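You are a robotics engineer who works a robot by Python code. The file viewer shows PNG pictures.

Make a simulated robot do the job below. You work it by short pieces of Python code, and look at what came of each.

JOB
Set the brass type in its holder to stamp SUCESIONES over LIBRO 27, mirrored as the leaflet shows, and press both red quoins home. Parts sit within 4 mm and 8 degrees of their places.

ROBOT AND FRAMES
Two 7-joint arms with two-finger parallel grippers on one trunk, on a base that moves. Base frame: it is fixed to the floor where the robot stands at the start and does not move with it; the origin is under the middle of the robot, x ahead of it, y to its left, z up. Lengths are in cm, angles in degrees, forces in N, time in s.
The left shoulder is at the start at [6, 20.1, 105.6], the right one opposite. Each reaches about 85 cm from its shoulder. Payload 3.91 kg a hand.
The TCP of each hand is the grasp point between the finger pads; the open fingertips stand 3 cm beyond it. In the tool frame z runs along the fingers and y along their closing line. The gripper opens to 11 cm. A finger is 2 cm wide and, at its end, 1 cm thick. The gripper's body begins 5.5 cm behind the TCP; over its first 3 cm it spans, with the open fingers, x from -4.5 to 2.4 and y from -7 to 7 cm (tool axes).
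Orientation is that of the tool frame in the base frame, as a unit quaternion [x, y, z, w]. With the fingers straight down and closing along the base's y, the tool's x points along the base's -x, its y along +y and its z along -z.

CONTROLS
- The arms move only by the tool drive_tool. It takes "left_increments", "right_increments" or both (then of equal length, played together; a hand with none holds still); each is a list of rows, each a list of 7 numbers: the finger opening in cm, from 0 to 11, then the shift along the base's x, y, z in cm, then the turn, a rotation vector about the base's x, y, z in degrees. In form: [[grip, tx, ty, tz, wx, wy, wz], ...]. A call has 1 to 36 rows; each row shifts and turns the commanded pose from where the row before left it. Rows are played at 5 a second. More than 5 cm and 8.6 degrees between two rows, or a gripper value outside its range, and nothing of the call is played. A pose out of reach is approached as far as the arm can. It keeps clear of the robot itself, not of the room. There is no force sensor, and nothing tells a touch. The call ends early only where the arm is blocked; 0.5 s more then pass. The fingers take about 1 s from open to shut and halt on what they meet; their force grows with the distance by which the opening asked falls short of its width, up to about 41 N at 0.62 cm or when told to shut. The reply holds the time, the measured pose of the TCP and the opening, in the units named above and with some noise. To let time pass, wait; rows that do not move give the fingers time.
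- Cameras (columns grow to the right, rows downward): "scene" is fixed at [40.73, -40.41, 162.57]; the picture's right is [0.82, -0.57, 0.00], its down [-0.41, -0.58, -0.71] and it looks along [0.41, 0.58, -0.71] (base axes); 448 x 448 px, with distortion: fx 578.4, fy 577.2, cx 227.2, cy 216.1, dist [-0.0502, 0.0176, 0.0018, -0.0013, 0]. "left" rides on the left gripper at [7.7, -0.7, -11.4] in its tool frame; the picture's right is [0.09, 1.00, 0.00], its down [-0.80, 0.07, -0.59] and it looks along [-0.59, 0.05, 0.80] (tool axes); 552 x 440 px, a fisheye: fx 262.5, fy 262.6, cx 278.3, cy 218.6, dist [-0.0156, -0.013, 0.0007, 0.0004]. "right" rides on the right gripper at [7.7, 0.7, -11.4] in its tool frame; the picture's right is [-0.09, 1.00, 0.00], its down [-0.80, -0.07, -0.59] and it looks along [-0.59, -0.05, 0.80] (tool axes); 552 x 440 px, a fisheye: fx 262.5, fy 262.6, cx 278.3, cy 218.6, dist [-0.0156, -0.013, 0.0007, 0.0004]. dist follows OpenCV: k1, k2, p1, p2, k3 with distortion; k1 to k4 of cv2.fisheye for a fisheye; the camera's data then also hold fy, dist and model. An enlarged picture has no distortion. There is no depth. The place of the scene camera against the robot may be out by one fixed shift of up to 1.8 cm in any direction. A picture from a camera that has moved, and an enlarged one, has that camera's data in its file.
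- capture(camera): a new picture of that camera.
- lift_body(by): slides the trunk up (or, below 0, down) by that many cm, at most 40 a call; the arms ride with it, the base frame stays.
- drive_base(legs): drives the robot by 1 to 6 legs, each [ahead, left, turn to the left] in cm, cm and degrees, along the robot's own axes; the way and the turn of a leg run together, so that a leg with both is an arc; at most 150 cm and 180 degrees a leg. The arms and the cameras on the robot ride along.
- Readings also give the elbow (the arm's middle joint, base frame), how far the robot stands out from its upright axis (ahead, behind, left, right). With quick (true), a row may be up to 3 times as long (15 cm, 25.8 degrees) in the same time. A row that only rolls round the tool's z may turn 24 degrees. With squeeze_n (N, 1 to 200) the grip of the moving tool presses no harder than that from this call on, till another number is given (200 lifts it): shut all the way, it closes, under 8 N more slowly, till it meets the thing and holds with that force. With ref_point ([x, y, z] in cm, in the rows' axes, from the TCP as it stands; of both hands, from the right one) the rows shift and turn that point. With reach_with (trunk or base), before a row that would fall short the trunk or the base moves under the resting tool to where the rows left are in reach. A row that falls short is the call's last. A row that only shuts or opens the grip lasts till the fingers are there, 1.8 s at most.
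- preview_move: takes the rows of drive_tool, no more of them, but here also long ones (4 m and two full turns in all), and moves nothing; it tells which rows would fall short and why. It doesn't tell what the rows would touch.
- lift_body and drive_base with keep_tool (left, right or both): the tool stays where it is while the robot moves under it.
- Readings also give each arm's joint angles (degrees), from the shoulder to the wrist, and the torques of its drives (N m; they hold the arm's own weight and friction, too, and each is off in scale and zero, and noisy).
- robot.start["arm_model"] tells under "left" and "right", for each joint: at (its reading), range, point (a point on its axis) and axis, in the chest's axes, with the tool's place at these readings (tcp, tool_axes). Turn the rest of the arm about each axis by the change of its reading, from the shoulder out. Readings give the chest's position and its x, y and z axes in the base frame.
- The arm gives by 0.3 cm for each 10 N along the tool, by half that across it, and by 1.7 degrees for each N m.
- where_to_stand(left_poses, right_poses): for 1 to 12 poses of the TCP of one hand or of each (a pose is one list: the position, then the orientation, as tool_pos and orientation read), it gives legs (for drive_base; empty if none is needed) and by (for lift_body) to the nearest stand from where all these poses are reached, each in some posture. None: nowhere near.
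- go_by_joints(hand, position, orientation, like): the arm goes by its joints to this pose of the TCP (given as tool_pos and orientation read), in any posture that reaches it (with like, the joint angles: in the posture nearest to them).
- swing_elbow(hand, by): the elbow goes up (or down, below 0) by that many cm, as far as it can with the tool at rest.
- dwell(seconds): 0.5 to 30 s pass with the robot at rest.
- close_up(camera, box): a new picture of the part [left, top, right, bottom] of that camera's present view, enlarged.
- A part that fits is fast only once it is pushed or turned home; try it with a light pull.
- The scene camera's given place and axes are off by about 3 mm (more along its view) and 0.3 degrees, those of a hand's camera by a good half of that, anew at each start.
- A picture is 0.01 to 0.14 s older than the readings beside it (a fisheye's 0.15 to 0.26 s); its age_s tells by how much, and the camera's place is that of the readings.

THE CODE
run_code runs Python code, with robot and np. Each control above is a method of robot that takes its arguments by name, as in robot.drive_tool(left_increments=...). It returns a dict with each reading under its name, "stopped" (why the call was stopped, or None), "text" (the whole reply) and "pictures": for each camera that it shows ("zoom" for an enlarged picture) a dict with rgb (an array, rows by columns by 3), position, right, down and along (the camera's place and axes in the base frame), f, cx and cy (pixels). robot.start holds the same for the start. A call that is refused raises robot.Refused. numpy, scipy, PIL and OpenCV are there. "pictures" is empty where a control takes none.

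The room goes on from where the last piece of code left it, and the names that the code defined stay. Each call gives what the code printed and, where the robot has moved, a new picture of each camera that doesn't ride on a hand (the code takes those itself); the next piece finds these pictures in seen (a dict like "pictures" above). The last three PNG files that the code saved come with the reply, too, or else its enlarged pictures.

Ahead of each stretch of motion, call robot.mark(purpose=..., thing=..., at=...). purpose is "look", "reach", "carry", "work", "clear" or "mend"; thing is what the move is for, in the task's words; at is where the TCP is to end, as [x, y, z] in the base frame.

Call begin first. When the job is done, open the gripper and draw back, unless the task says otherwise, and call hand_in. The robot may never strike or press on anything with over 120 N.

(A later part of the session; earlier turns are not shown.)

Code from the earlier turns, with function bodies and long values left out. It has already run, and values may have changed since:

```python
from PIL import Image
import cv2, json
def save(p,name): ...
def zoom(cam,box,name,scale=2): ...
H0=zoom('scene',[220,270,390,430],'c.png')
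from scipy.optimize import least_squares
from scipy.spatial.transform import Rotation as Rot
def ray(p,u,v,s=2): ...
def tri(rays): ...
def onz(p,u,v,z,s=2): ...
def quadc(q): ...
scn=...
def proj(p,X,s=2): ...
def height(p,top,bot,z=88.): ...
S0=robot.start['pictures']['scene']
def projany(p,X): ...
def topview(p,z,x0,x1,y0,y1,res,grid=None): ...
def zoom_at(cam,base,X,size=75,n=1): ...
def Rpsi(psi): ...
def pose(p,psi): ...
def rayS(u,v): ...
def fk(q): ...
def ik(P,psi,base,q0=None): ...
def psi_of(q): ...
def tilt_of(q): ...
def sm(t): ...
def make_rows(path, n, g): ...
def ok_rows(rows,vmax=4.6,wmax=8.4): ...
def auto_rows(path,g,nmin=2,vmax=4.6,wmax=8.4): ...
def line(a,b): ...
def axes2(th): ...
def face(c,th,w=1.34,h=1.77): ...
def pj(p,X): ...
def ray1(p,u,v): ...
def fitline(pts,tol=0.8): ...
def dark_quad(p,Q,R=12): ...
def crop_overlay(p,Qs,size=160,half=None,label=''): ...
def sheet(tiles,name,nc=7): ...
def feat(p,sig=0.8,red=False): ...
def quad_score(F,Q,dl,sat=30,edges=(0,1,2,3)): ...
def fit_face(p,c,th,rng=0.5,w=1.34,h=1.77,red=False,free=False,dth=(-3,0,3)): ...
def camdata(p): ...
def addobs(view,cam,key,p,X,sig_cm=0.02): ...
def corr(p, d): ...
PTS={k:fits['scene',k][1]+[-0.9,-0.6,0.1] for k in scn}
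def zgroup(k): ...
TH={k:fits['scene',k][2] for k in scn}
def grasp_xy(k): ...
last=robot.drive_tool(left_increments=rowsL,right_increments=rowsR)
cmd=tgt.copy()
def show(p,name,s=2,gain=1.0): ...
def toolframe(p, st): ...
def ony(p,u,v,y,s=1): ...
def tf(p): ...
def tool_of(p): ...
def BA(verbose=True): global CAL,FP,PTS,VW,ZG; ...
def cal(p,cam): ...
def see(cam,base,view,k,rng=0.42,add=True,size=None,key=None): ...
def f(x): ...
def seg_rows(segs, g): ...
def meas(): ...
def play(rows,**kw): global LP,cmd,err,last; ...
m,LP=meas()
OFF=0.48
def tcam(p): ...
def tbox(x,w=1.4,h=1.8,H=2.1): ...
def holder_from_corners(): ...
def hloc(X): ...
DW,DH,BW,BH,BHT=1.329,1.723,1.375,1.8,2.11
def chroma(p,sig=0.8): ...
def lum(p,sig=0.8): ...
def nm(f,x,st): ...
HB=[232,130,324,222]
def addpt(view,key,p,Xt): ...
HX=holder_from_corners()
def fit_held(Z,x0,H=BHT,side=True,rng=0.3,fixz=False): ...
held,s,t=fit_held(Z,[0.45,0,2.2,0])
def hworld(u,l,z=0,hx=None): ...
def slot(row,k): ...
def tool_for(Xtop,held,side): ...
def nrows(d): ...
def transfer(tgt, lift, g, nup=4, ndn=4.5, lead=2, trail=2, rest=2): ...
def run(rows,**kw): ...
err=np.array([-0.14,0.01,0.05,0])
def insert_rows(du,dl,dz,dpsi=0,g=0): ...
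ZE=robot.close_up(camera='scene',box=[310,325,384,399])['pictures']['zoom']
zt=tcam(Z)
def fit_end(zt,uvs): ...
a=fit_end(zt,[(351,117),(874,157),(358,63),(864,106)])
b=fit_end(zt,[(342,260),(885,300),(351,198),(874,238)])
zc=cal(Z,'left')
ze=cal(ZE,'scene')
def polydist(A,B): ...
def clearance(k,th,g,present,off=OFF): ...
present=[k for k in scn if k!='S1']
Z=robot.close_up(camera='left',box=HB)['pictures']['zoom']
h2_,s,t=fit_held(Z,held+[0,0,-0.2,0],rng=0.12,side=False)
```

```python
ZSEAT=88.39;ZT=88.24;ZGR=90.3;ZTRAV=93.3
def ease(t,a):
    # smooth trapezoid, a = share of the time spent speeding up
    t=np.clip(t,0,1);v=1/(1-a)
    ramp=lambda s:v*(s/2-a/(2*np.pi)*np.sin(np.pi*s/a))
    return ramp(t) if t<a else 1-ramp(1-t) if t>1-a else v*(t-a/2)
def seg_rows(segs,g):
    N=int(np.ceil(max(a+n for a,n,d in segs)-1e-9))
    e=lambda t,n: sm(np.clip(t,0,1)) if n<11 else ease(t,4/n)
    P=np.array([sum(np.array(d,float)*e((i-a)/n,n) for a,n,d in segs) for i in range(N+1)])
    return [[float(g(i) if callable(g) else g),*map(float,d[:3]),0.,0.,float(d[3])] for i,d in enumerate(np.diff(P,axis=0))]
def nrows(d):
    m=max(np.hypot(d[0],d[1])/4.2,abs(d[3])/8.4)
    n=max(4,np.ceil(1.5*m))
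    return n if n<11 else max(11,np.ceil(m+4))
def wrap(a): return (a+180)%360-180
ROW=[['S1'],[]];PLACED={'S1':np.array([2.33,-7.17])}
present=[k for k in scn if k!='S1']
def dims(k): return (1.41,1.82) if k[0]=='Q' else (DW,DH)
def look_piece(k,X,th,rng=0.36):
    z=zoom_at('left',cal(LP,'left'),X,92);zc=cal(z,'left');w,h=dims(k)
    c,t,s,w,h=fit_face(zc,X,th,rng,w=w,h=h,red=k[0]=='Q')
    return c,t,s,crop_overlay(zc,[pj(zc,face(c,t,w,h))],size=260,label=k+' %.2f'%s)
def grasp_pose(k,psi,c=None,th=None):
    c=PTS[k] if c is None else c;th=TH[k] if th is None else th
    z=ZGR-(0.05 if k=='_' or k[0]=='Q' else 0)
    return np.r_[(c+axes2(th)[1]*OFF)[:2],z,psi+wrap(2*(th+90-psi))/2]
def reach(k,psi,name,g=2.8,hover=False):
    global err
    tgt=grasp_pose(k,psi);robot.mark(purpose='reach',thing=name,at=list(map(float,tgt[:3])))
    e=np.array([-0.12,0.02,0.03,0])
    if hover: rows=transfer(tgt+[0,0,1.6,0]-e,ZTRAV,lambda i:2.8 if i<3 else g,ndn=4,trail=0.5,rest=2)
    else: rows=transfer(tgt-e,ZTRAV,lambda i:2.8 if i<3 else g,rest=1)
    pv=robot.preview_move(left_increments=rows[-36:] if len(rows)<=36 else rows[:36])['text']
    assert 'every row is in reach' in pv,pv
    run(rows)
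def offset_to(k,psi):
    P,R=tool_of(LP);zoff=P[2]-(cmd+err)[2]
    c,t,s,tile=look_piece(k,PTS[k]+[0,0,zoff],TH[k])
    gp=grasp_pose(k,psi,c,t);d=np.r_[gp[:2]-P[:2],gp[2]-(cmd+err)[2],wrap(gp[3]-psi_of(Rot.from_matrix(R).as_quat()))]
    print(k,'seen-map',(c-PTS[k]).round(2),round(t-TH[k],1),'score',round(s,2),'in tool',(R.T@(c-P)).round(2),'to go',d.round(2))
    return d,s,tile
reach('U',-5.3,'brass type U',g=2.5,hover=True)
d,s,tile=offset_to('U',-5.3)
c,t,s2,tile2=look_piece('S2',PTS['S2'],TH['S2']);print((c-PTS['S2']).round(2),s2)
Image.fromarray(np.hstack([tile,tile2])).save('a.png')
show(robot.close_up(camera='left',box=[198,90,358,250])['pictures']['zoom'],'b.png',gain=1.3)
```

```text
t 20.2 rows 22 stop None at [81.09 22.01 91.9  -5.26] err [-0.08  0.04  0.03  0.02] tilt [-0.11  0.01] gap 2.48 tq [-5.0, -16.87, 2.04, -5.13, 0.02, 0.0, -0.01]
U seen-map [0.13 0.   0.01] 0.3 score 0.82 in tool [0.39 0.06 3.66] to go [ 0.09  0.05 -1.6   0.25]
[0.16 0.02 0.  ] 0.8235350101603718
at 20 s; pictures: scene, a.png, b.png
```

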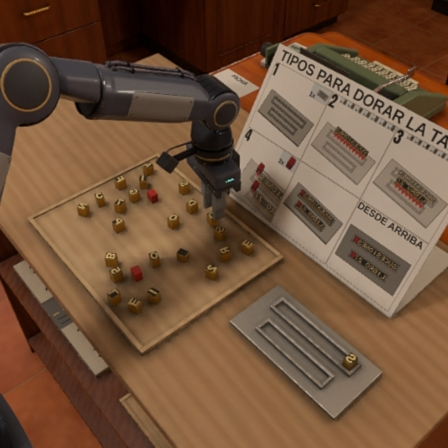

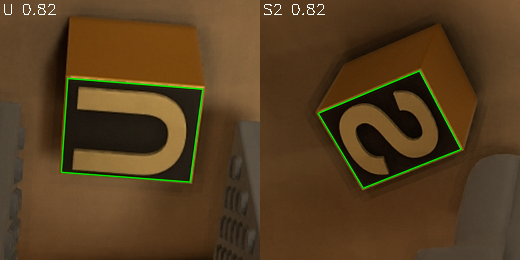

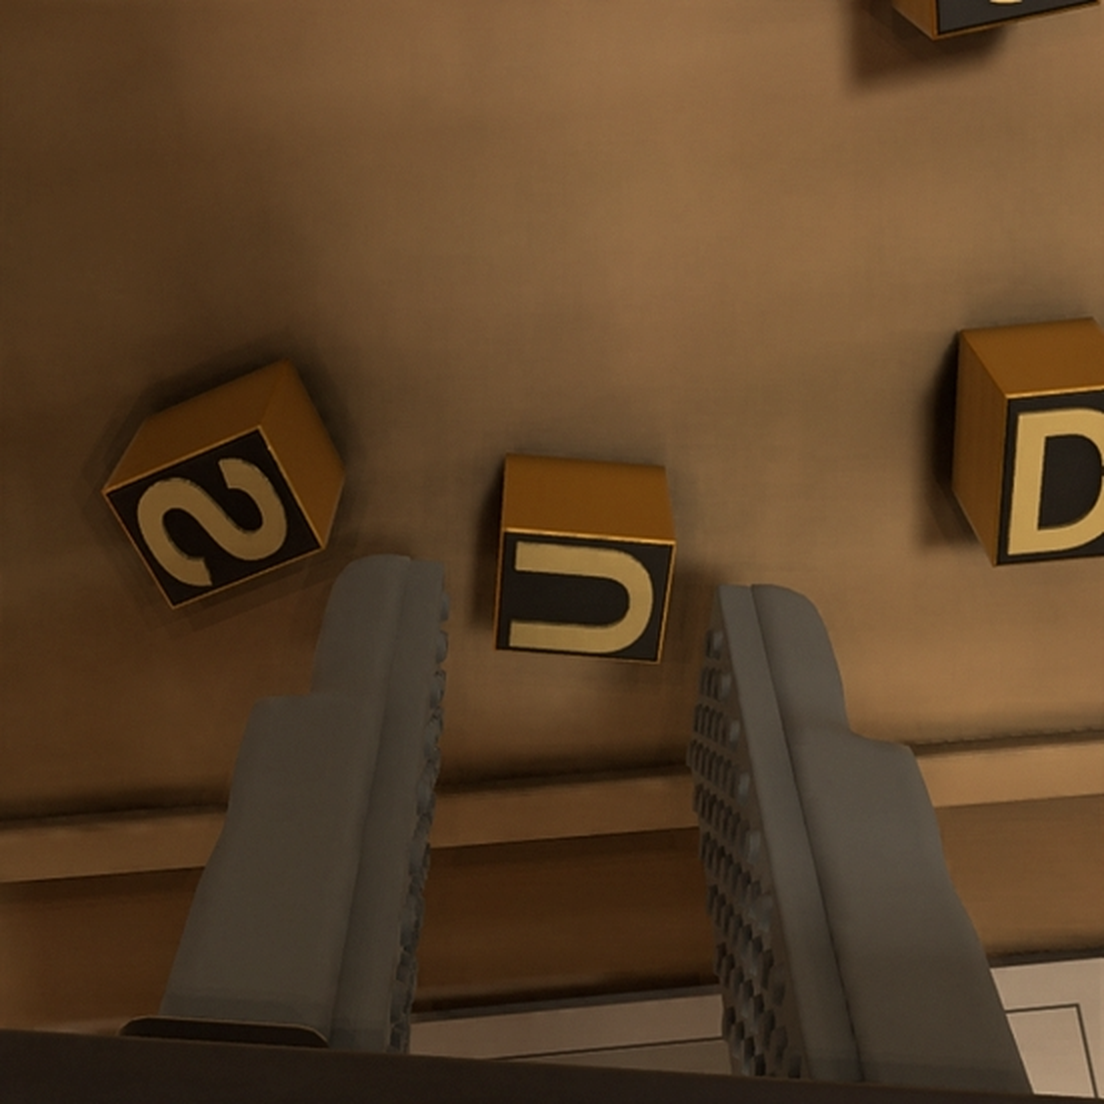

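```python
def descend(d,g):
    play(seg_rows([(0,1.5,[d[0],d[1],0,d[3]]),(0,4,[0,0,d[2],0])],g))
def grip(k,side=1,sq=20):
    global held,ZG_
    play([[0,0,0,0,0,0,0]],squeeze_n=sq)
    Z=robot.close_up(camera='left',box=HB)['pictures']['zoom']
    top=PTS[k][2];z0=(cmd+err)[2]-top;H=BHT-(ZT-top)
    held,s,t=fit_held(Z,[side*OFF,0,z0,0],H=H,rng=0.24)
    print('held',held.round(3),'z by map',round(z0,3),'score',round(s,2))
    assert 1.55<last['left_finger_gap']<1.85 and abs(held[1])<0.08 and abs(held[2]-z0)<0.2 and abs(held[3])<2
    present.remove(k)
    return t
def next_slot(row):
    if ROW[row]: return np.array([(HX[4]/2)*(1-2*row)+0.04,PLACED[ROW[row][-1]][1]+1.385])
    return np.array([-HX[4]/2+0.04,-5.77])
def seat_top(k): return ZSEAT-(ZT-PTS[k][2])
def carry(k,row,name,side=1):
    u,l=next_slot(row)
    X=hworld(u,l);X[2]=seat_top(k);fin=tool_for(X,held,side)
    X=hworld(u,l+0.35);X[2]=seat_top(k)+1.1;hov=tool_for(X,held,side)
    rows=transfer(hov-[-0.08,0.04,0.03,0],cmd[2]+3.8,0,trail=1.5)
    pv=robot.preview_move(left_increments=rows[:36])['text'];assert 'every row is in reach' in pv,pv
    robot.mark(purpose='carry',thing=name,at=list(map(float,fin[:3])))
    run(rows)
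def aim(k,row,side=1,push=0.03):
    P,R=tool_of(LP);zm=(cmd+err)[2];zoff=P[2]-zm
    Z=robot.close_up(camera='left',box=HB)['pictures']['zoom']
    h2,s,t=fit_held(Z,held,H=BHT-(ZT-PTS[k][2]),rng=0.08,side=False,fixz=True);tiles=[cv2.resize(t,(260,260),interpolation=cv2.INTER_AREA)]
    print('held now',h2.round(3),round(s,2))
    hb=hloc(P+R@(held[:3]+[0,0,1.6]));N=[]
    for j in ROW[row][-3:]:
        X=hworld(*PLACED[j]);X[2]=seat_top(j)+zoff
        c,t,s,tile=look_piece(j,X,HX[3],0.24);tiles.append(tile);N.append(np.r_[hloc(c)[:2],t,s]);print('  ',j,N[-1].round(2))
    N=np.array(N)
    du=N[:,0].mean()-hb[0];dl=N[-1,1]+BW+0.005-push-hb[1]
    dz=seat_top(k)+held[2]-0.03-zm
    dpsi=wrap(HX[3]+side*90+held[3]-psi_of(Rot.from_matrix(R).as_quat()))
    print('block at',hb.round(2),'du,dl,dz,dpsi',np.round([du,dl,dz,dpsi],2))
    Image.fromarray(np.hstack(tiles)).save('a.png')
    show(robot.close_up(camera='left',box=[208,80,348,220])['pictures']['zoom'],'b.png',s=1,gain=1.4)
    return du,dl,dz,dpsi,N
descend(d+[0,0.04,0,0],2.5)
t=grip('U');Image.fromarray(t).save('c.png')
carry('U',0,'brass type U')
A=aim('U',0)
```

```text
t 21.5 rows 4 stop None at [81.12 22.16 90.36 -5.24] err [-0.14  0.1   0.09 -0.22] tilt [-0.11  0.01] gap 2.48 tq [-4.93, -17.13, 1.9, -5.17, -0.04, -0.08, -0.01]
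t 22.4 rows 1 stop None at [81.12 22.13 90.41 -5.24] err [-0.14  0.07  0.14 -0.22] tilt [-0.46 -0.09] gap 1.72 tq [-4.7, -17.16, 2.14, -5.07, 0.04, 0.0, -0.08]
held [ 0.457 -0.017  2.184 -0.26 ] z by map 2.176 score 0.55
t 27.1 rows 23 stop None at [ 80.21 -12.4   91.81  96.05] err [-0.15 -0.06  0.17 -0.19] tilt [ 0.01 -0.16] gap 1.72 tq [-6.25, -16.83, 0.92, -5.78, 0.03, 0.02, -0.07]
held now [ 0.458 -0.018  2.184 -0.267] 0.31
   S1 [ 2.39 -7.05  6.31  0.76]
block at [ 2.26 -5.49  1.02] du,dl,dz,dpsi [ 0.13 -0.21 -1.27  0.21]
at 27 s; pictures: scene, c.png, a.png, b.png
```

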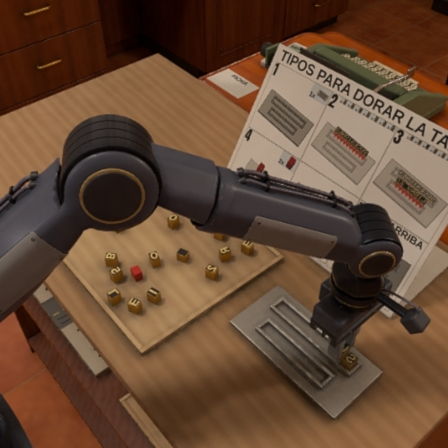

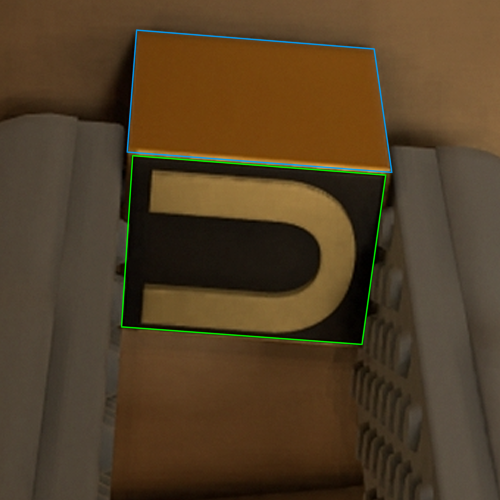

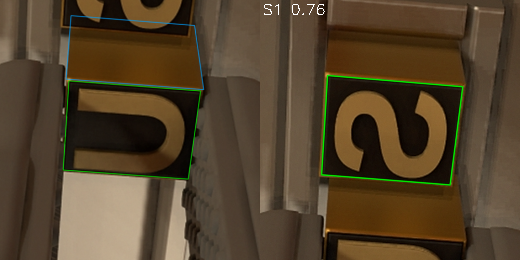

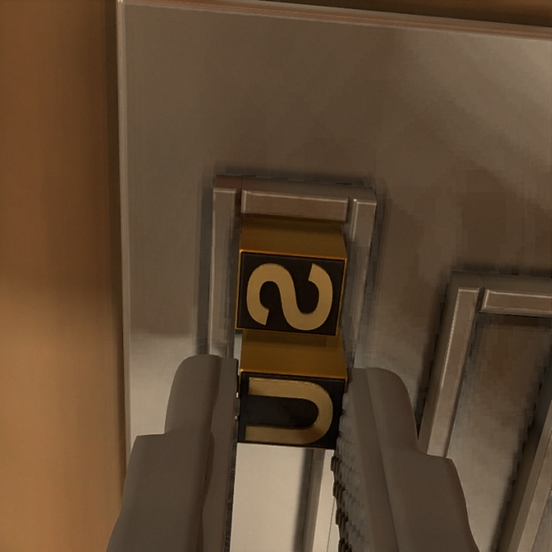

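```python
def fit_tool(j,Xw):
    # a standing block's top in the tool frame, depth from its apparent size
    P,R=tool_of(LP);z=zoom_at('left',cal(LP,'left'),Xw,92);zt=tcam(z);x=np.r_[R.T@(Xw-P),0]
    for K,dl in((feat(z,1.0),1.5),(feat(z,0.7),1.0)):
        x,f=nm(lambda x:-quad_score(K,pj(zt,tbox(x,DW,DH)[:4]),dl,50),x,[.03,.02,.06,.7])
    return x,-f
P,R=tool_of(LP);X=hworld(*A[4][-1,:2]);X[2]=ZSEAT+P[2]-(cmd+err)[2]
print(fit_tool('S1',X),R.T@(X-P),P,last['left_tool_pos'],last['chest position'])
print(fit_end(tcam(robot.close_up(camera='left',box=[208,80,348,220])['pictures']['zoom']),2*np.array([(213,189),(376,201),(216,174),(373,187)])+.5))
```

```text
(array([ 2.03508816, -0.16249771,  3.36436721, -0.16937155]), np.float64(0.4842710515302462)) [ 2.01217281 -0.15818289  3.41975328] [ 80.22765255 -12.36714352  91.71898076] [80.2, -12.43, 91.9] [18.13, -9.02, 105.54]
[ 3.282 -0.166  4.805 -0.754  0.93 ] [ 0.1 -1.   1.5  0.5 -0.1  1.  -1.6 -0.5]
[ 3.28203108 -0.1659632   4.80452163 -0.75367523  0.93036871]
at 27 s; pictures: 213_zoom.png, 214_zoom.png
```

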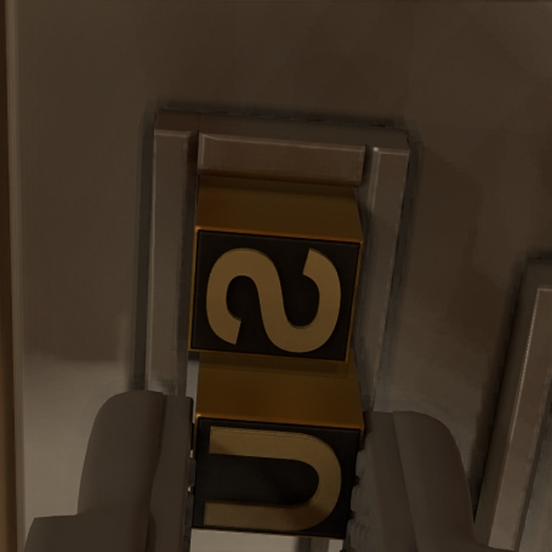

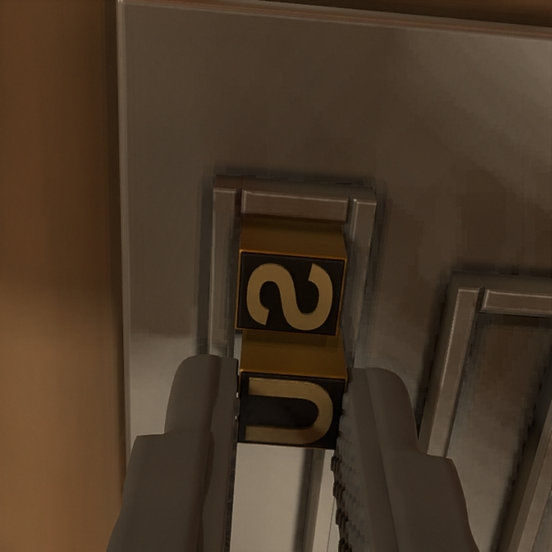

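```python
def aim(k,row,side=1,push=0.03,refs=None,out=True):
    P,R=tool_of(LP);zm=(cmd+err)[2]
    Z=robot.close_up(camera='left',box=HB)['pictures']['zoom']
    h2,s,t=fit_held(Z,held,H=BHT-(ZT-PTS[k][2]),rng=0.08,side=False,fixz=True) if k[0]!='Q' else (held,0,np.zeros((9,9,3),np.uint8))
    tiles=[cv2.resize(t,(260,260),interpolation=cv2.INTER_AREA)]
    slip=np.abs(h2-held)[:2].max()
    hb=hloc(P+R@(held[:3]+[0,0,1.6]));C=[];zs=[]
    refs=refs or ROW[row][-3:]
    for j in refs:
        X=hworld(*PLACED[j]);X[2]=seat_top(j)+P[2]-zm
        c,t,s,tile=look_piece(j,X,HX[3],0.24);tiles.append(tile);x,s2=fit_tool(j,c)
        C.append((j,c,t,s));zs.append((P+R@x[:3])[2]-c[2])
    dzs=np.clip(np.median(zs),-0.15,0.15)*0.6   # the blocks stand this much higher, against the hand, than the readings say
    o=cal(LP,'left')['position'];N=[]
    for j,c,t,s in C:
        c=c+(c-o)*dzs/(c-o)[2];N.append(np.r_[hloc(c)[:2],t,s])
    N=np.array(N);n_after=len(ROW[row])-1-ROW[row].index(refs[-1])
    du=N[:,0].mean()-hb[0];dl=N[-1,1]+(BW+0.01)*n_after+BW+0.005-push-hb[1]
    dz=seat_top(k)+held[2]-0.03-zm+dzs
    dpsi=wrap(HX[3]+side*90+held[3]-psi_of(Rot.from_matrix(R).as_quat()))
    print('  refs',dict(zip(refs,N.round(2).tolist())),'dz by size',np.round(zs,2),'slip',round(slip,3))
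    print('  block at',hb.round(2),'du,dl,dz,dpsi',np.round([du,dl,dz,dpsi],2))
    if out: Image.fromarray(np.hstack(tiles)).save('a.png')
    return dict(d=(du,dl,dz,dpsi if abs(dpsi)>0.3 else 0),N=N,slip=slip,refs=refs,tiles=tiles)
def seated(k,row,side=1,refs=None):
    # held block against its neighbour, both in the tool frame
    P,R=tool_of(LP);zm=(cmd+err)[2]
    Z=robot.close_up(camera='left',box=HB)['pictures']['zoom']
    h2,s,t=fit_held(Z,held,H=BHT-(ZT-PTS[k][2]),rng=0.08,side=False,fixz=True)
    j=(refs or ROW[row])[-1];X=hworld(*PLACED[j]);X[2]=seat_top(j)+P[2]-zm
    c,t,s,tile=look_piece(j,X,HX[3],0.24);x,s2=fit_tool(j,c)
    zrel=held[2]+seat_top(k)-seat_top(j)
    o=tcam(Z)['position'];xs=x[:3]+(x[:3]-o)*(zrel-x[2])/(x[:3]-o)[2]
    pitch=side*(xs[0]-h2[0])
    print('  seated?',k,'top z',round(zm-held[2],2),'want',round(seat_top(k),2),'step by size',round(x[2]-zrel,2),'pitch',round(pitch,3),'across',round(xs[1]-h2[1],3),'slip',(h2-held).round(2))
    return pitch,zm-held[2]-seat_top(k),x[2]-zrel
A=aim('U',0)
play(insert_rows(*A['d']))
S_=seated('U',0)
show(robot.close_up(camera='left',box=[222,100,334,212])['pictures']['zoom'],'b.png',s=2,gain=1.4)
```

```text
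refs {'S1': [2.39, -7.06, 6.31, 0.73]} dz by size [0.06] slip 0.002
  block at [ 2.26 -5.49  1.02] du,dl,dz,dpsi [ 0.13 -0.22 -1.23  0.21]
t 28.6 rows 7 stop None at [ 80.39 -12.51  90.54  96.06] err [-0.13  0.03  0.14 -0.17] tilt [ 0.01 -0.16] gap 1.72 tq [-6.19, -15.86, 0.96, -5.39, 0.1, -0.08, -0.08]
  seated? U top z 88.36 want 88.39 step by size -0.03 pitch 1.46 across 0.016 slip [ 0.   -0.    0.   -0.06]
at 29 s; pictures: scene, a.png, b.png
```

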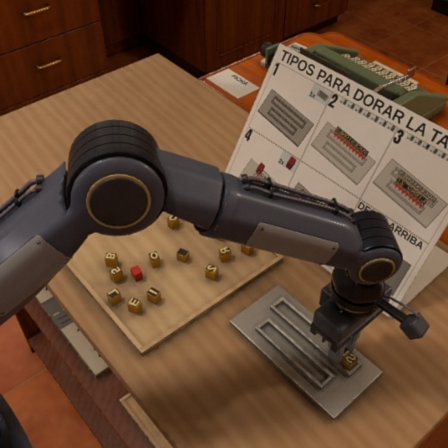

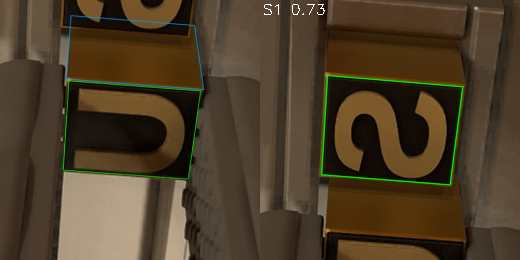

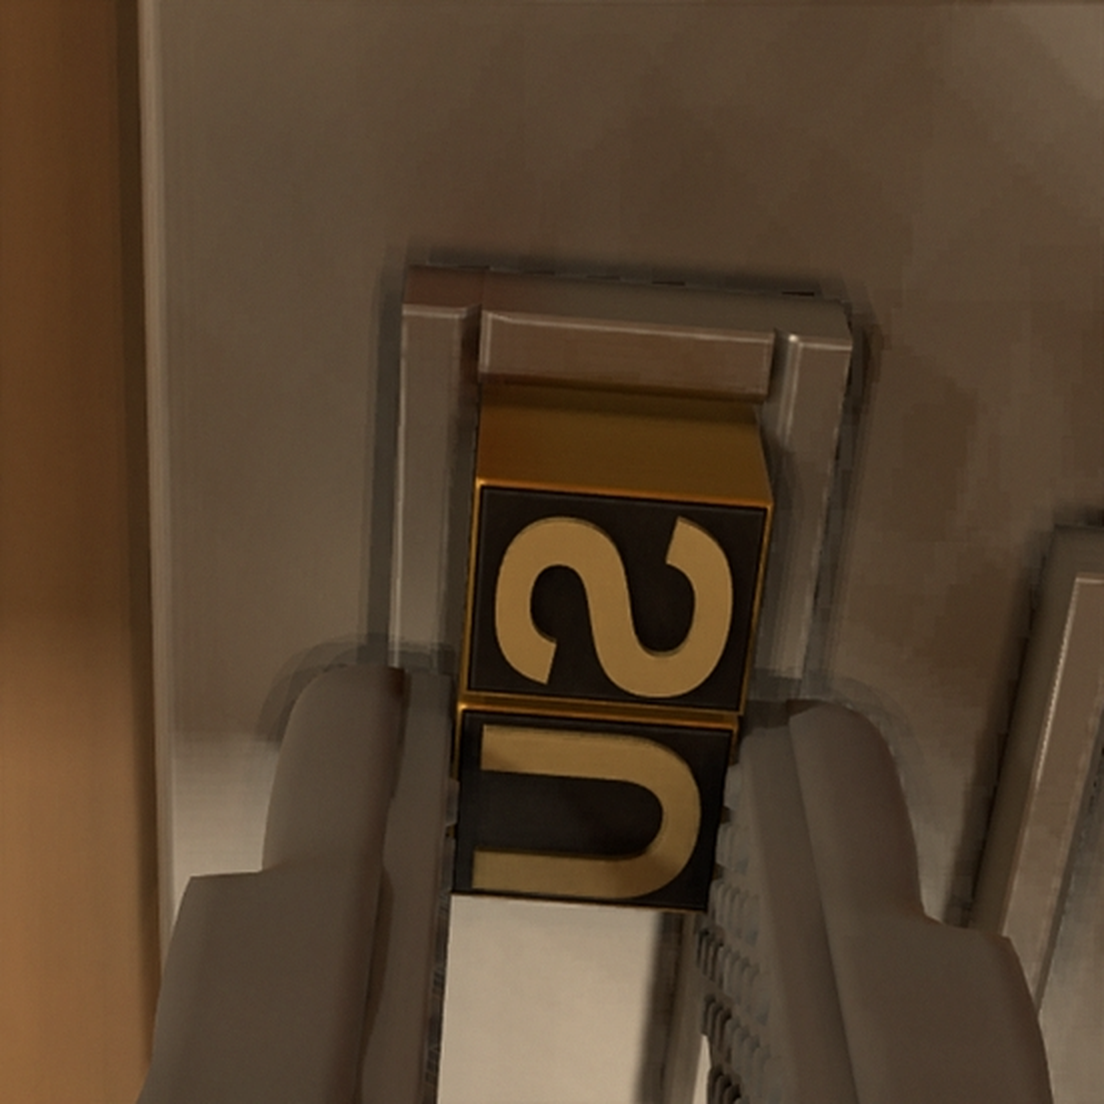

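```python
def nudge(dl,dz=0):
    lf=axes2(HX[3])[1]
    play(seg_rows([(0,2,np.r_[lf*dl+[0,0,dz],0])],0)+[[0,0,0,0,0,0,0]]*2)
nudge(-0.16,0.02)
S_=seated('U',0)
show(robot.close_up(camera='left',box=[222,100,334,212])['pictures']['zoom'],'b.png',s=2,gain=1.4)
```

```text
t 29.5 rows 4 stop None at [ 80.42 -12.67  90.66  96.06] err [-0.12  0.03  0.23 -0.18] tilt [ 0.09 -0.08] gap 1.72 tq [-6.46, -15.65, 1.23, -5.36, 0.23, -0.26, -0.05]
  seated? U top z 88.47 want 88.39 step by size -0.05 pitch 1.388 across 0.015 slip [ 0.   -0.    0.   -0.07]
at 30 s; pictures: scene, b.png
```

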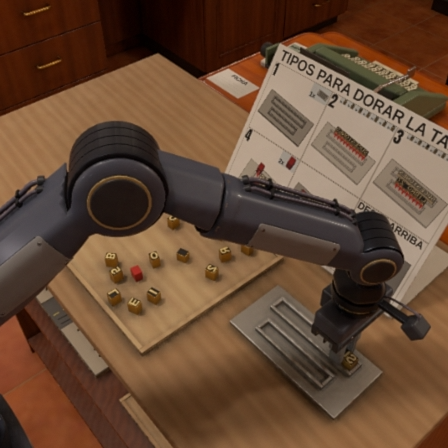

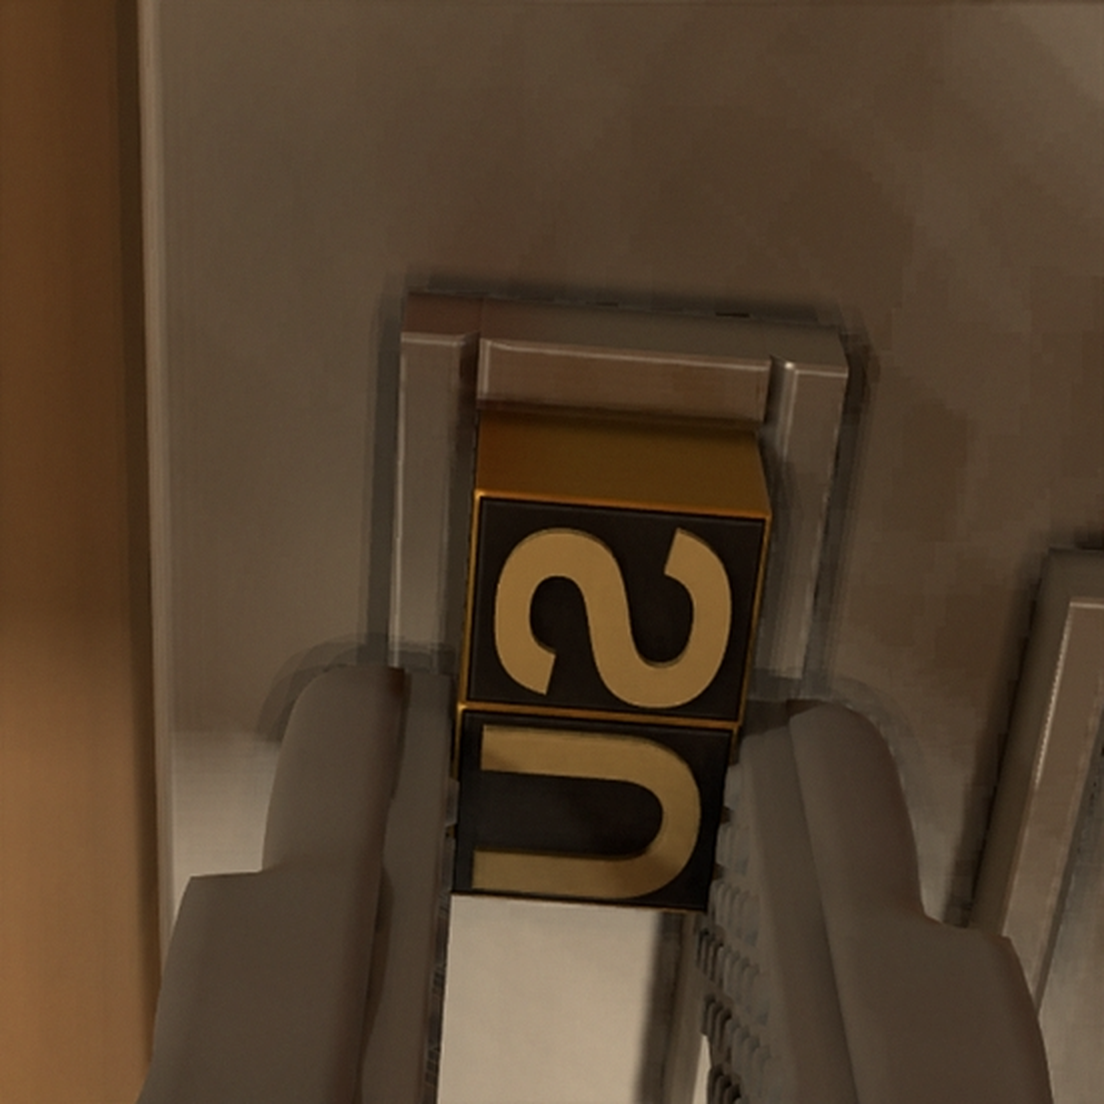

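```python
def insert_rows(du,dl,dz,dpsi=0,g=0):
    up,lf=axes2(HX[3])
    rows=seg_rows([(0,1.5,np.r_[up*du,dpsi]),(0,5,[0,0,dz,0]),(0.7,3.3,np.r_[lf*dl,0])],g)
    return rows+[[g,0,0,0,0,0,0]]*2
def release(k,row,name,pitch=1.385):
    PLACED[k]=next_slot(row)
    ROW[row].append(k)
    robot.mark(purpose='clear',thing=name,at=list(map(float,np.r_[(cmd+err)[:2],ZTRAV])))
    play([[2.8,0,0,0,0,0,0]])
def check_tray(k):
    # is the block still where the map has it (scene camera)?
    z=cal(zoom_at('scene',cal(S0,'scene'),PTS[k],74),'scene');w,h=dims(k)
    c,t,s,w,h=fit_face(z,PTS[k],TH[k],0.12,w=w,h=h,red=k[0]=='Q');print('  scene check',k,(c-PTS[k]).round(2),round(t-TH[k],1),round(s,2));return s
def precheck(k,psi,side=1):
    Z=robot.close_up(camera='left',box=HB)['pictures']['zoom'];z0=(cmd+err)[2]-PTS[k][2]
    x,s,t=fit_held(Z,[side*OFF,0,z0,0],H=BHT-(ZT-PTS[k][2]),rng=0.36);print('  before closing',x.round(2),round(z0,2),round(s,2))
    Image.fromarray(t).save('c.png')
    assert s>0.4 and abs(x[1])<0.25 and 0.33<side*x[0]<0.72 and abs(x[3])<4, 'off'
release('U',0,'brass type U')
check_tray('C')
reach('C',-8.5,'brass type C')
precheck('C',-8.5)
Image.fromarray(grip('C')).save('c.png')
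carry('C',0,'brass type C')
A=aim('C',0,push=0.08)
```

```text
t 30.3 rows 1 stop None at [ 80.44 -12.72  90.4   96.05] err [-0.1  -0.02 -0.02 -0.18] tilt [-0.08 -0.09] gap 2.81 tq [-6.17, -17.17, 0.83, -5.48, 0.02, -0.07, -0.06]
  scene check C [-0.57  0.59  0.  ] -14.6 0.12
t 35.1 rows 22 stop None at [66.58 38.61 90.36 -8.38] err [-0.08  0.13  0.09  0.07] tilt [-0.24 -0.1 ] gap 2.81 tq [-2.8, -15.29, 1.41, -4.84, 0.01, 0.0, -0.05]
  before closing [ 0.48  0.1   2.16 -0.12] 2.12 0.66
t 36.2 rows 1 stop None at [66.6  38.55 90.41 -8.43] err [-0.06  0.06  0.14  0.02] tilt [-0.35 -0.09] gap 1.71 tq [-3.06, -14.74, 1.39, -5.26, -0.04, 0.09, -0.02]
held [ 0.443 -0.018  2.213 -0.194] z by map 2.169 score 0.58
t 40.9 rows 23 stop None at [ 80.01 -10.96  91.72  96.38] err [-0.2   0.02  0.05  0.08] tilt [ 0. -0.] gap 1.71 tq [-6.4, -16.16, 0.96, -6.02, 0.03, -0.04, -0.04]
  refs {'S1': [2.3, -7.16, 6.39, 0.76], 'U': [2.33, -5.78, 6.41, 0.76]} dz by size [-0.03 -0.04] slip 0.001
  block at [ 2.17 -4.05  1.11] du,dl,dz,dpsi [ 0.15 -0.43 -1.17 -0.14]
at 41 s; pictures: scene, c.png, a.png
```

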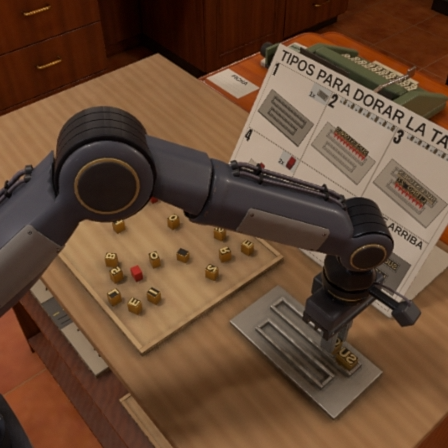

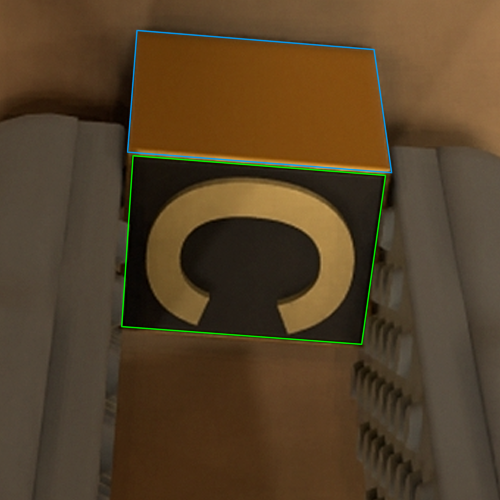

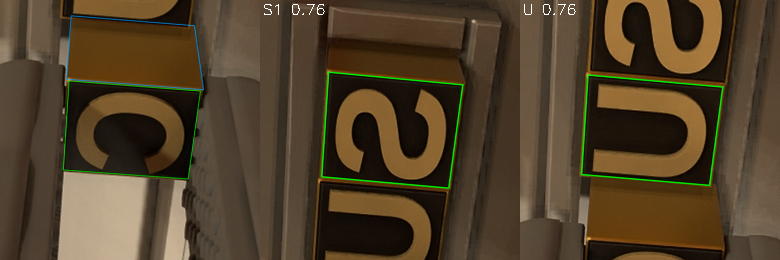

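```python
play(insert_rows(*A['d']))
S_=seated('C',0)
show(robot.close_up(camera='left',box=[208,80,348,220])['pictures']['zoom'],'b.png',s=1,gain=1.4)
check_tray('E2')
```

```text
t 42.4 rows 7 stop None at [ 80.22 -11.36  90.65  96.33] err [-0.18  0.03  0.15  0.03] tilt [-0.01  0.16] gap 1.71 tq [-7.4, -16.15, 1.84, -5.84, 0.44, -0.23, -0.04]
  seated? C top z 88.43 want 88.39 step by size 0.02 pitch 1.416 across -0.037 slip [ 0.   -0.    0.   -0.05]
  scene check E2 [-0.   -0.01  0.  ] 0.7 0.58
at 42 s; pictures: scene, b.png
```

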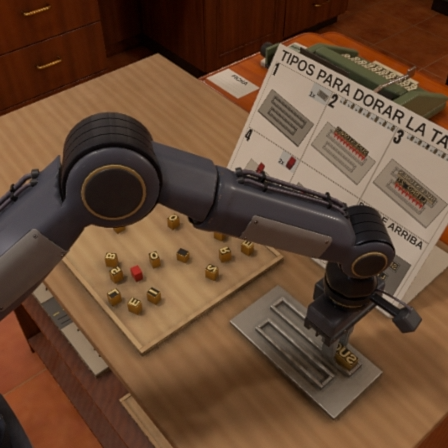

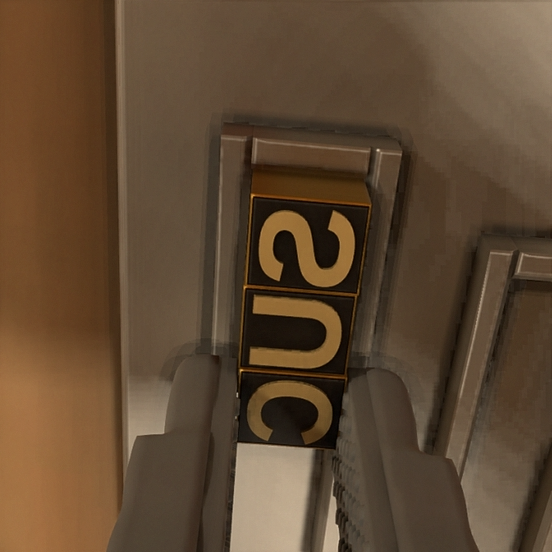

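```python
EH=np.array([-0.17,0.02,0.06,0])
def carry(k,row,name,side=1):
    u,l=next_slot(row)
    X=hworld(u,l);X[2]=seat_top(k);fin=tool_for(X,held,side)
    X=hworld(u,l+0.35);X[2]=seat_top(k)+1.1;hov=tool_for(X,held,side)
    rows=transfer(hov-EH,cmd[2]+3.8,0,trail=1.5)
    pv=robot.preview_move(left_increments=rows[:36])['text'];assert 'every row is in reach' in pv,pv
    robot.mark(purpose='carry',thing=name,at=list(map(float,fin[:3])))
    run(rows)
def setin(k,row,side=1,push=0.08,refs=None):
    A=aim(k,row,side,push,refs);du,dl,dz,dp=A['d']
    assert A['slip']<0.04 and A['N'][:,3].min()>0.45 and abs(du)<0.3 and -0.7<dl<-0.15 and -1.4<dz<-0.95 and np.ptp(A['N'][:,0])<0.12,'look'
    play(insert_rows(*A['d']))
    S_=seated(k,row,side,refs)
    show(robot.close_up(camera='left',box=[208,80,348,220])['pictures']['zoom'],'b.png',s=1,gain=1.4)
    return S_
release('C',0,'brass type C')
reach('E2',17,'brass type E')
precheck('E2',17)
Image.fromarray(grip('E2')).save('c.png')
carry('E2',0,'brass type E')
setin('E2',0)
check_tray('S2')
```

```text
t 43.4 rows 1 stop None at [ 80.15 -11.51  90.65  96.42] err [-0.25 -0.12  0.15  0.11] tilt [-0.01  0.16] gap 2.79 tq [-5.98, -16.89, 0.82, -5.45, 0.01, -0.09, -0.09]
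t 47.6 rows 19 stop None at [82.01 12.78 90.32 17.05] err [-0.21 -0.05  0.05  0.09] tilt [-0.21 -0.15] gap 2.79 tq [-5.73, -16.69, 1.96, -4.99, 0.0, -0.07, -0.01]
  before closing [0.32 0.01 2.14 0.03] 2.08 0.68
Traceback (most recent call last):
  File "code40", line 20, in <module>
    precheck('E2',17)
    ~~~~~~~~^^^^^^^^^
  File "code38", line 19, in precheck
    assert s>0.4 and abs(x[1])<0.25 and 0.33<side*x[0]<0.72 and abs(x[3])<4, 'off'
           ^^^^^^^^^^^^^^^^^^^^^^^^^^^^^^^^^^^^^^^^^^^^^^^^^^^^^^^^^^^^^^^^
AssertionError: off
at 48 s; pictures: scene, c.png
```

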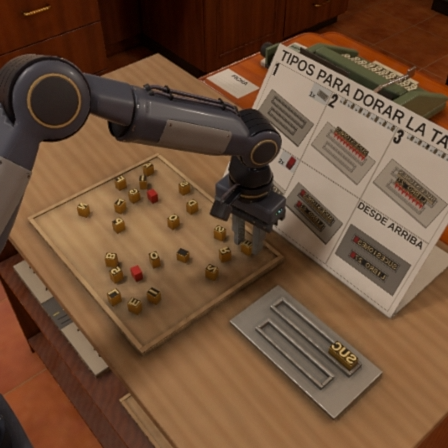

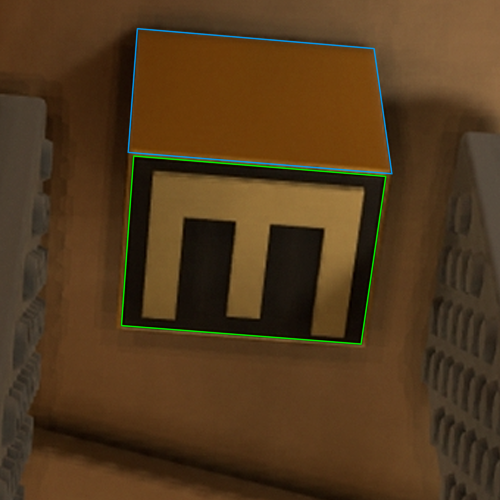

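```python
def reach(k,psi,name,g=2.8,hover=False):
    tgt=grasp_pose(k,psi);robot.mark(purpose='reach',thing=name,at=list(map(float,tgt[:3])))
    e=np.array([-(0.15+0.11*(tgt[0]-66)/15),-0.02,0.08,0])
    if hover: rows=transfer(tgt+[0,0,1.6,0]-e,ZTRAV,lambda i:2.8 if i<3 else g,ndn=4,trail=0.5,rest=2)
    else: rows=transfer(tgt-e,ZTRAV,lambda i:2.8 if i<3 else g,rest=1)
    pv=robot.preview_move(left_increments=rows[:36])['text']
    assert 'every row is in reach' in pv,pv
    run(rows)
def precheck(k,psi,side=1,g=2.8):
    Z=robot.close_up(camera='left',box=HB)['pictures']['zoom'];z0=(cmd+err)[2]-PTS[k][2]
    x,s,t=fit_held(Z,[side*OFF,0,z0,0],H=BHT-(ZT-PTS[k][2]),rng=0.36);print('  before closing',x.round(2),round(z0,2),round(s,2))
    Image.fromarray(t).save('c.png')
    assert s>0.4 and abs(x[1])<0.4 and 0.1<side*x[0]<0.9 and abs(x[3])<4, 'off'
    if abs(x[1])>0.2 or not 0.36<side*x[0]<0.68:
        d=Rpsi(cmd[3]).as_matrix()@np.array([x[0]-side*OFF,x[1],0]);play([[g,float(d[0]),float(d[1]),0,0,0,0]])
precheck('E2',17)
Image.fromarray(grip('E2')).save('c.png')
check_tray('S2')
carry('E2',0,'brass type E')
setin('E2',0)
```

```text
before closing [0.32 0.01 2.14 0.02] 2.08 0.68
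t 48.1 rows 1 stop None at [82.23 12.84 90.31 17.06] err [-0.14 -0.04  0.04  0.11] tilt [-0.19 -0.26] gap 2.79 tq [-5.16, -15.96, 2.19, -5.27, 0.09, 0.07, -0.08]
t 49.3 rows 1 stop None at [82.27 12.92 90.24 17.04] err [-0.1   0.05 -0.03  0.09] tilt [-0.32 -0.16] gap 1.73 tq [-5.58, -16.55, 2.15, -5.14, 0.04, -0.02, -0.05]
held [ 0.397 -0.017  2.106 -0.344] z by map 1.998 score 0.5
  scene check S2 [-0.  0.  0.] -0.2 0.75
t 53.6 rows 20 stop None at [80.04 -9.68 91.56 96.34] err [-0.12 -0.04  0.03  0.19] tilt [ 0. -0.] gap 1.72 tq [-6.52, -15.97, 0.93, -5.99, 0.12, 0.05, -0.04]
  refs {'S1': [2.44, -7.3, 7.1, 0.8], 'U': [2.45, -5.91, 7.11, 0.77], 'C': [2.41, -4.51, 7.06, 0.78]} dz by size [-0.02  0.   -0.02] slip 0.003
  block at [ 2.37 -2.79  0.97] du,dl,dz,dpsi [ 0.07 -0.42 -1.11 -0.2 ]
t 55.0 rows 7 stop None at [80.15 -9.92 90.56 96.3 ] err [-0.12  0.12  0.13  0.15] tilt [-0.09  0.08] gap 1.72 tq [-6.59, -16.5, 1.36, -5.48, 0.13, -0.17, -0.05]
  seated? E2 top z 88.45 want 88.39 step by size 0.02 pitch 1.419 across 0.019 slip [ 0.    0.    0.   -0.11]
at 55 s; pictures: scene, c.png, a.png, b.png
```

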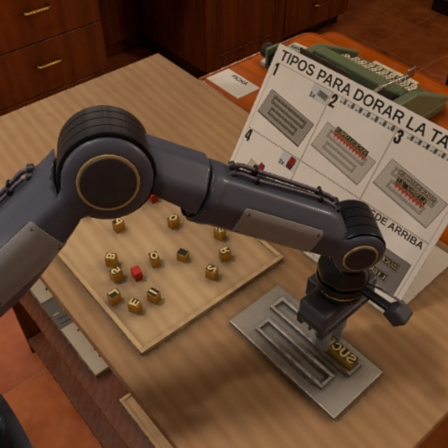

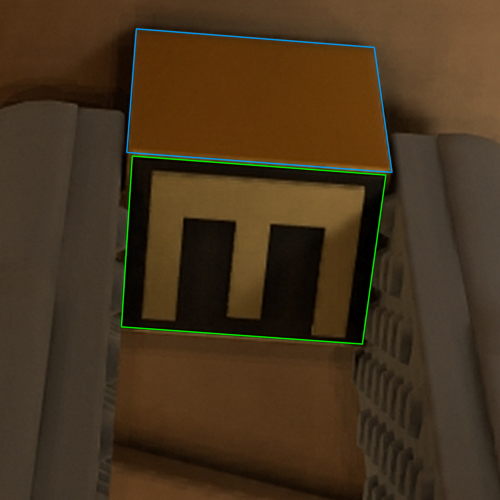

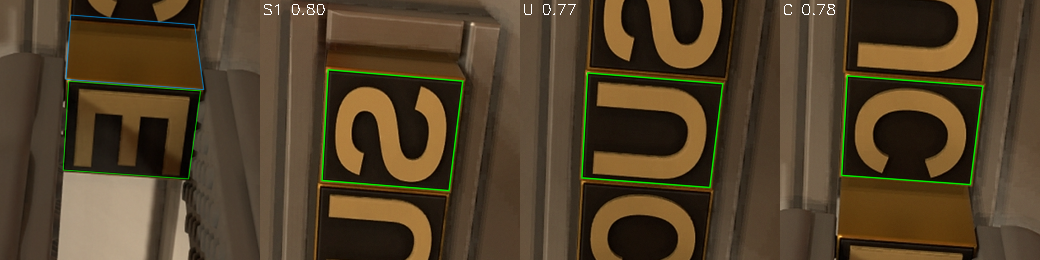

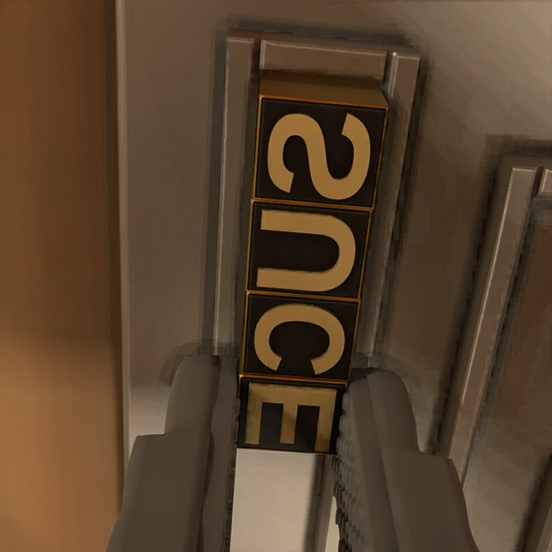

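```python
def holder_shift(out=None):
    zs=[robot.close_up(camera='scene',box=[220,270,390,430])['pictures']['zoom']]
    a=cv2.cvtColor(H0['rgb'].astype(np.uint8),cv2.COLOR_RGB2GRAY).astype(np.float32);b=cv2.cvtColor(zs[0]['rgb'].astype(np.uint8),cv2.COLOR_RGB2GRAY).astype(np.float32)
    ga=feat(H0,1.0).astype(np.float32)/(a+10);gb=feat(zs[0],1.0).astype(np.float32)/(b+10)
    h0=cal(H0,'scene');res=[]
    for u,v in((26,146),(151,52),(426,282),(298,401)):
        r=14;T=ga[v-r:v+r,u-r:u+r];R_=9
        u0,v0=max(0,u-r-R_),max(0,v-r-R_);M=cv2.matchTemplate(gb[v0:v+r+R_,u0:u+r+R_],T,cv2.TM_CCOEFF_NORMED)
        M=cv2.resize(M,None,fx=8,fy=8,interpolation=cv2.INTER_CUBIC);_,mx,_,loc=cv2.minMaxLoc(M)
        du,dv=(loc[0]+.5)/8-.5+u0-(u-r),(loc[1]+.5)/8-.5+v0-(v-r)
        d=onz(h0,u+du,v+dv,86.1,1)-onz(h0,u,v,86.1,1);res.append((d[:2].round(2).tolist(),round(mx,2)))
    print('  plate corner shifts',res)
    if out: Image.fromarray(np.dstack([a,b,b]).clip(0,170).__mul__(1.5).astype(np.uint8)).resize((896,896),Image.LANCZOS).save(out)
holder_shift('a.png')
```

```text
plate corner shifts [([0.02, 0.0], 0.99), ([0.01, -0.0], 1.0), ([0.02, -0.01], 0.99), ([0.11, 0.01], 0.97)]
at 55 s; pictures: a.png
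```

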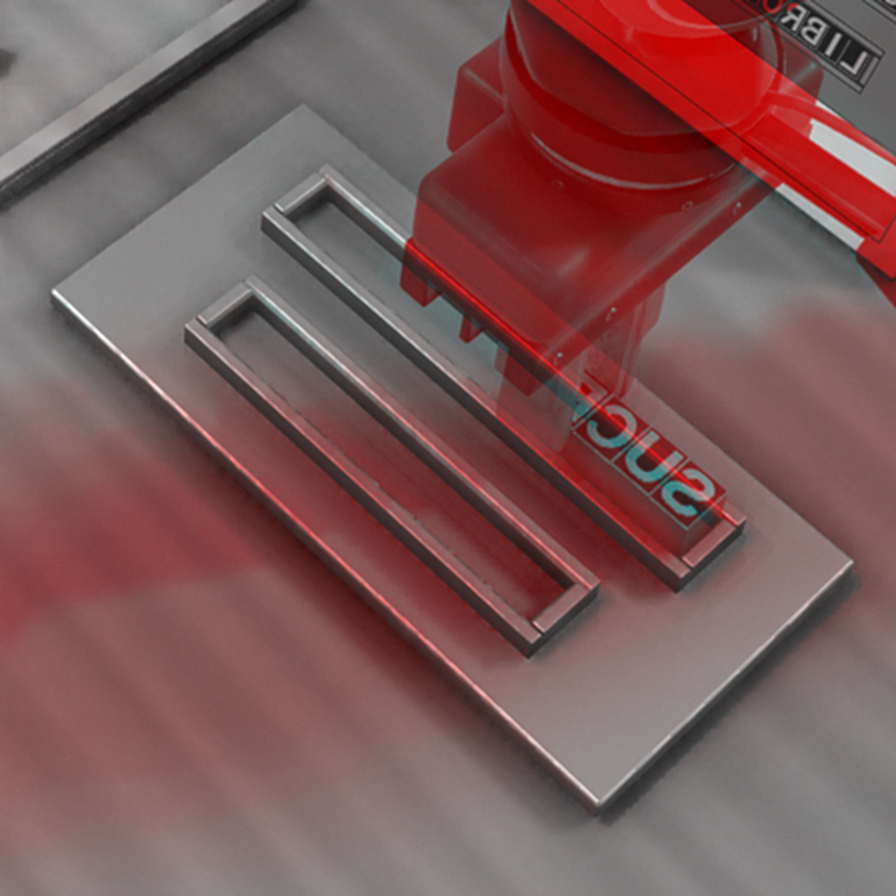

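```python
def cycle(k,psi,row,name,side=1,hover=False,g=2.8,nxt=None,refs=None,push=0.08):
    reach(k,psi,name,g=g,hover=hover)
    if hover:
        d,s,tile=offset_to(k,psi);assert s>0.45 and np.abs(d[:2]).max()<0.45;descend(d,g)
    else: precheck(k,psi,side)
    Image.fromarray(grip(k,side)).save('c.png')
    if nxt: check_tray(nxt)
    carry(k,row,name,side)
    return setin(k,row,side,push,refs)
release('E2',0,'brass type E')
cycle('S3',94.5,0,'brass type S',nxt='I1')
```

```text
t 56.0 rows 1 stop None at [ 80.05 -10.05  90.45  96.34] err [-0.22 -0.01  0.03  0.19] tilt [-0.09  0.08] gap 2.8 tq [-6.5, -16.72, 1.04, -5.84, 0.07, 0.06, 0.0]
t 60.7 rows 20 stop None at [80.93 32.55 90.3  94.79] err [-0.21 -0.11  0.08  0.26] tilt [-0.24 -0.09] gap 2.8 tq [-5.02, -18.01, 0.32, -5.63, -0.03, -0.08, -0.01]
  before closing [ 0.45 -0.11  2.05  0.05] 2.06 0.64
t 62.1 rows 1 stop None at [80.91 32.6  90.28 94.27] err [-0.23 -0.06  0.06 -0.26] tilt [-0.01  0.16] gap 1.71 tq [-5.07, -17.63, 0.31, -5.7, -0.06, -0.15, -0.02]
held [ 0.359 -0.018  2.077 -0.384] z by map 2.037 score 0.54
  scene check I1 [-0.    0.01  0.  ] 0.2 0.7
t 66.8 rows 20 stop None at [79.78 -8.32 91.61 95.82] err [-0.22 -0.03  0.11 -0.3 ] tilt [ 0.17 -0.15] gap 1.71 tq [-5.78, -15.86, 1.18, -5.99, 0.09, -0.13, -0.09]
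  refs {'U': [2.4, -5.72, 6.48, 0.75], 'C': [2.38, -4.33, 6.63, 0.79], 'E2': [2.4, -2.93, 6.82, 0.76]} dz by size [-0.05 -0.05 -0.05] slip 0.003
  block at [ 2.26 -1.33  1.07] du,dl,dz,dpsi [ 0.13 -0.31 -1.21  0.32]
t 68.3 rows 7 stop None at [79.96 -8.58 90.47 96.27] err [-0.2   0.01  0.17 -0.16] tilt [-0.08 -0.09] gap 1.71 tq [-5.94, -15.54, 1.05, -6.4, -0.04, -0.7, -0.03]
  seated? S3 top z 88.39 want 88.39 step by size -0.04 pitch 1.397 across 0.001 slip [ 0.  -0.   0.   0.1]
at 68 s; pictures: scene, c.png, a.png, b.png
```

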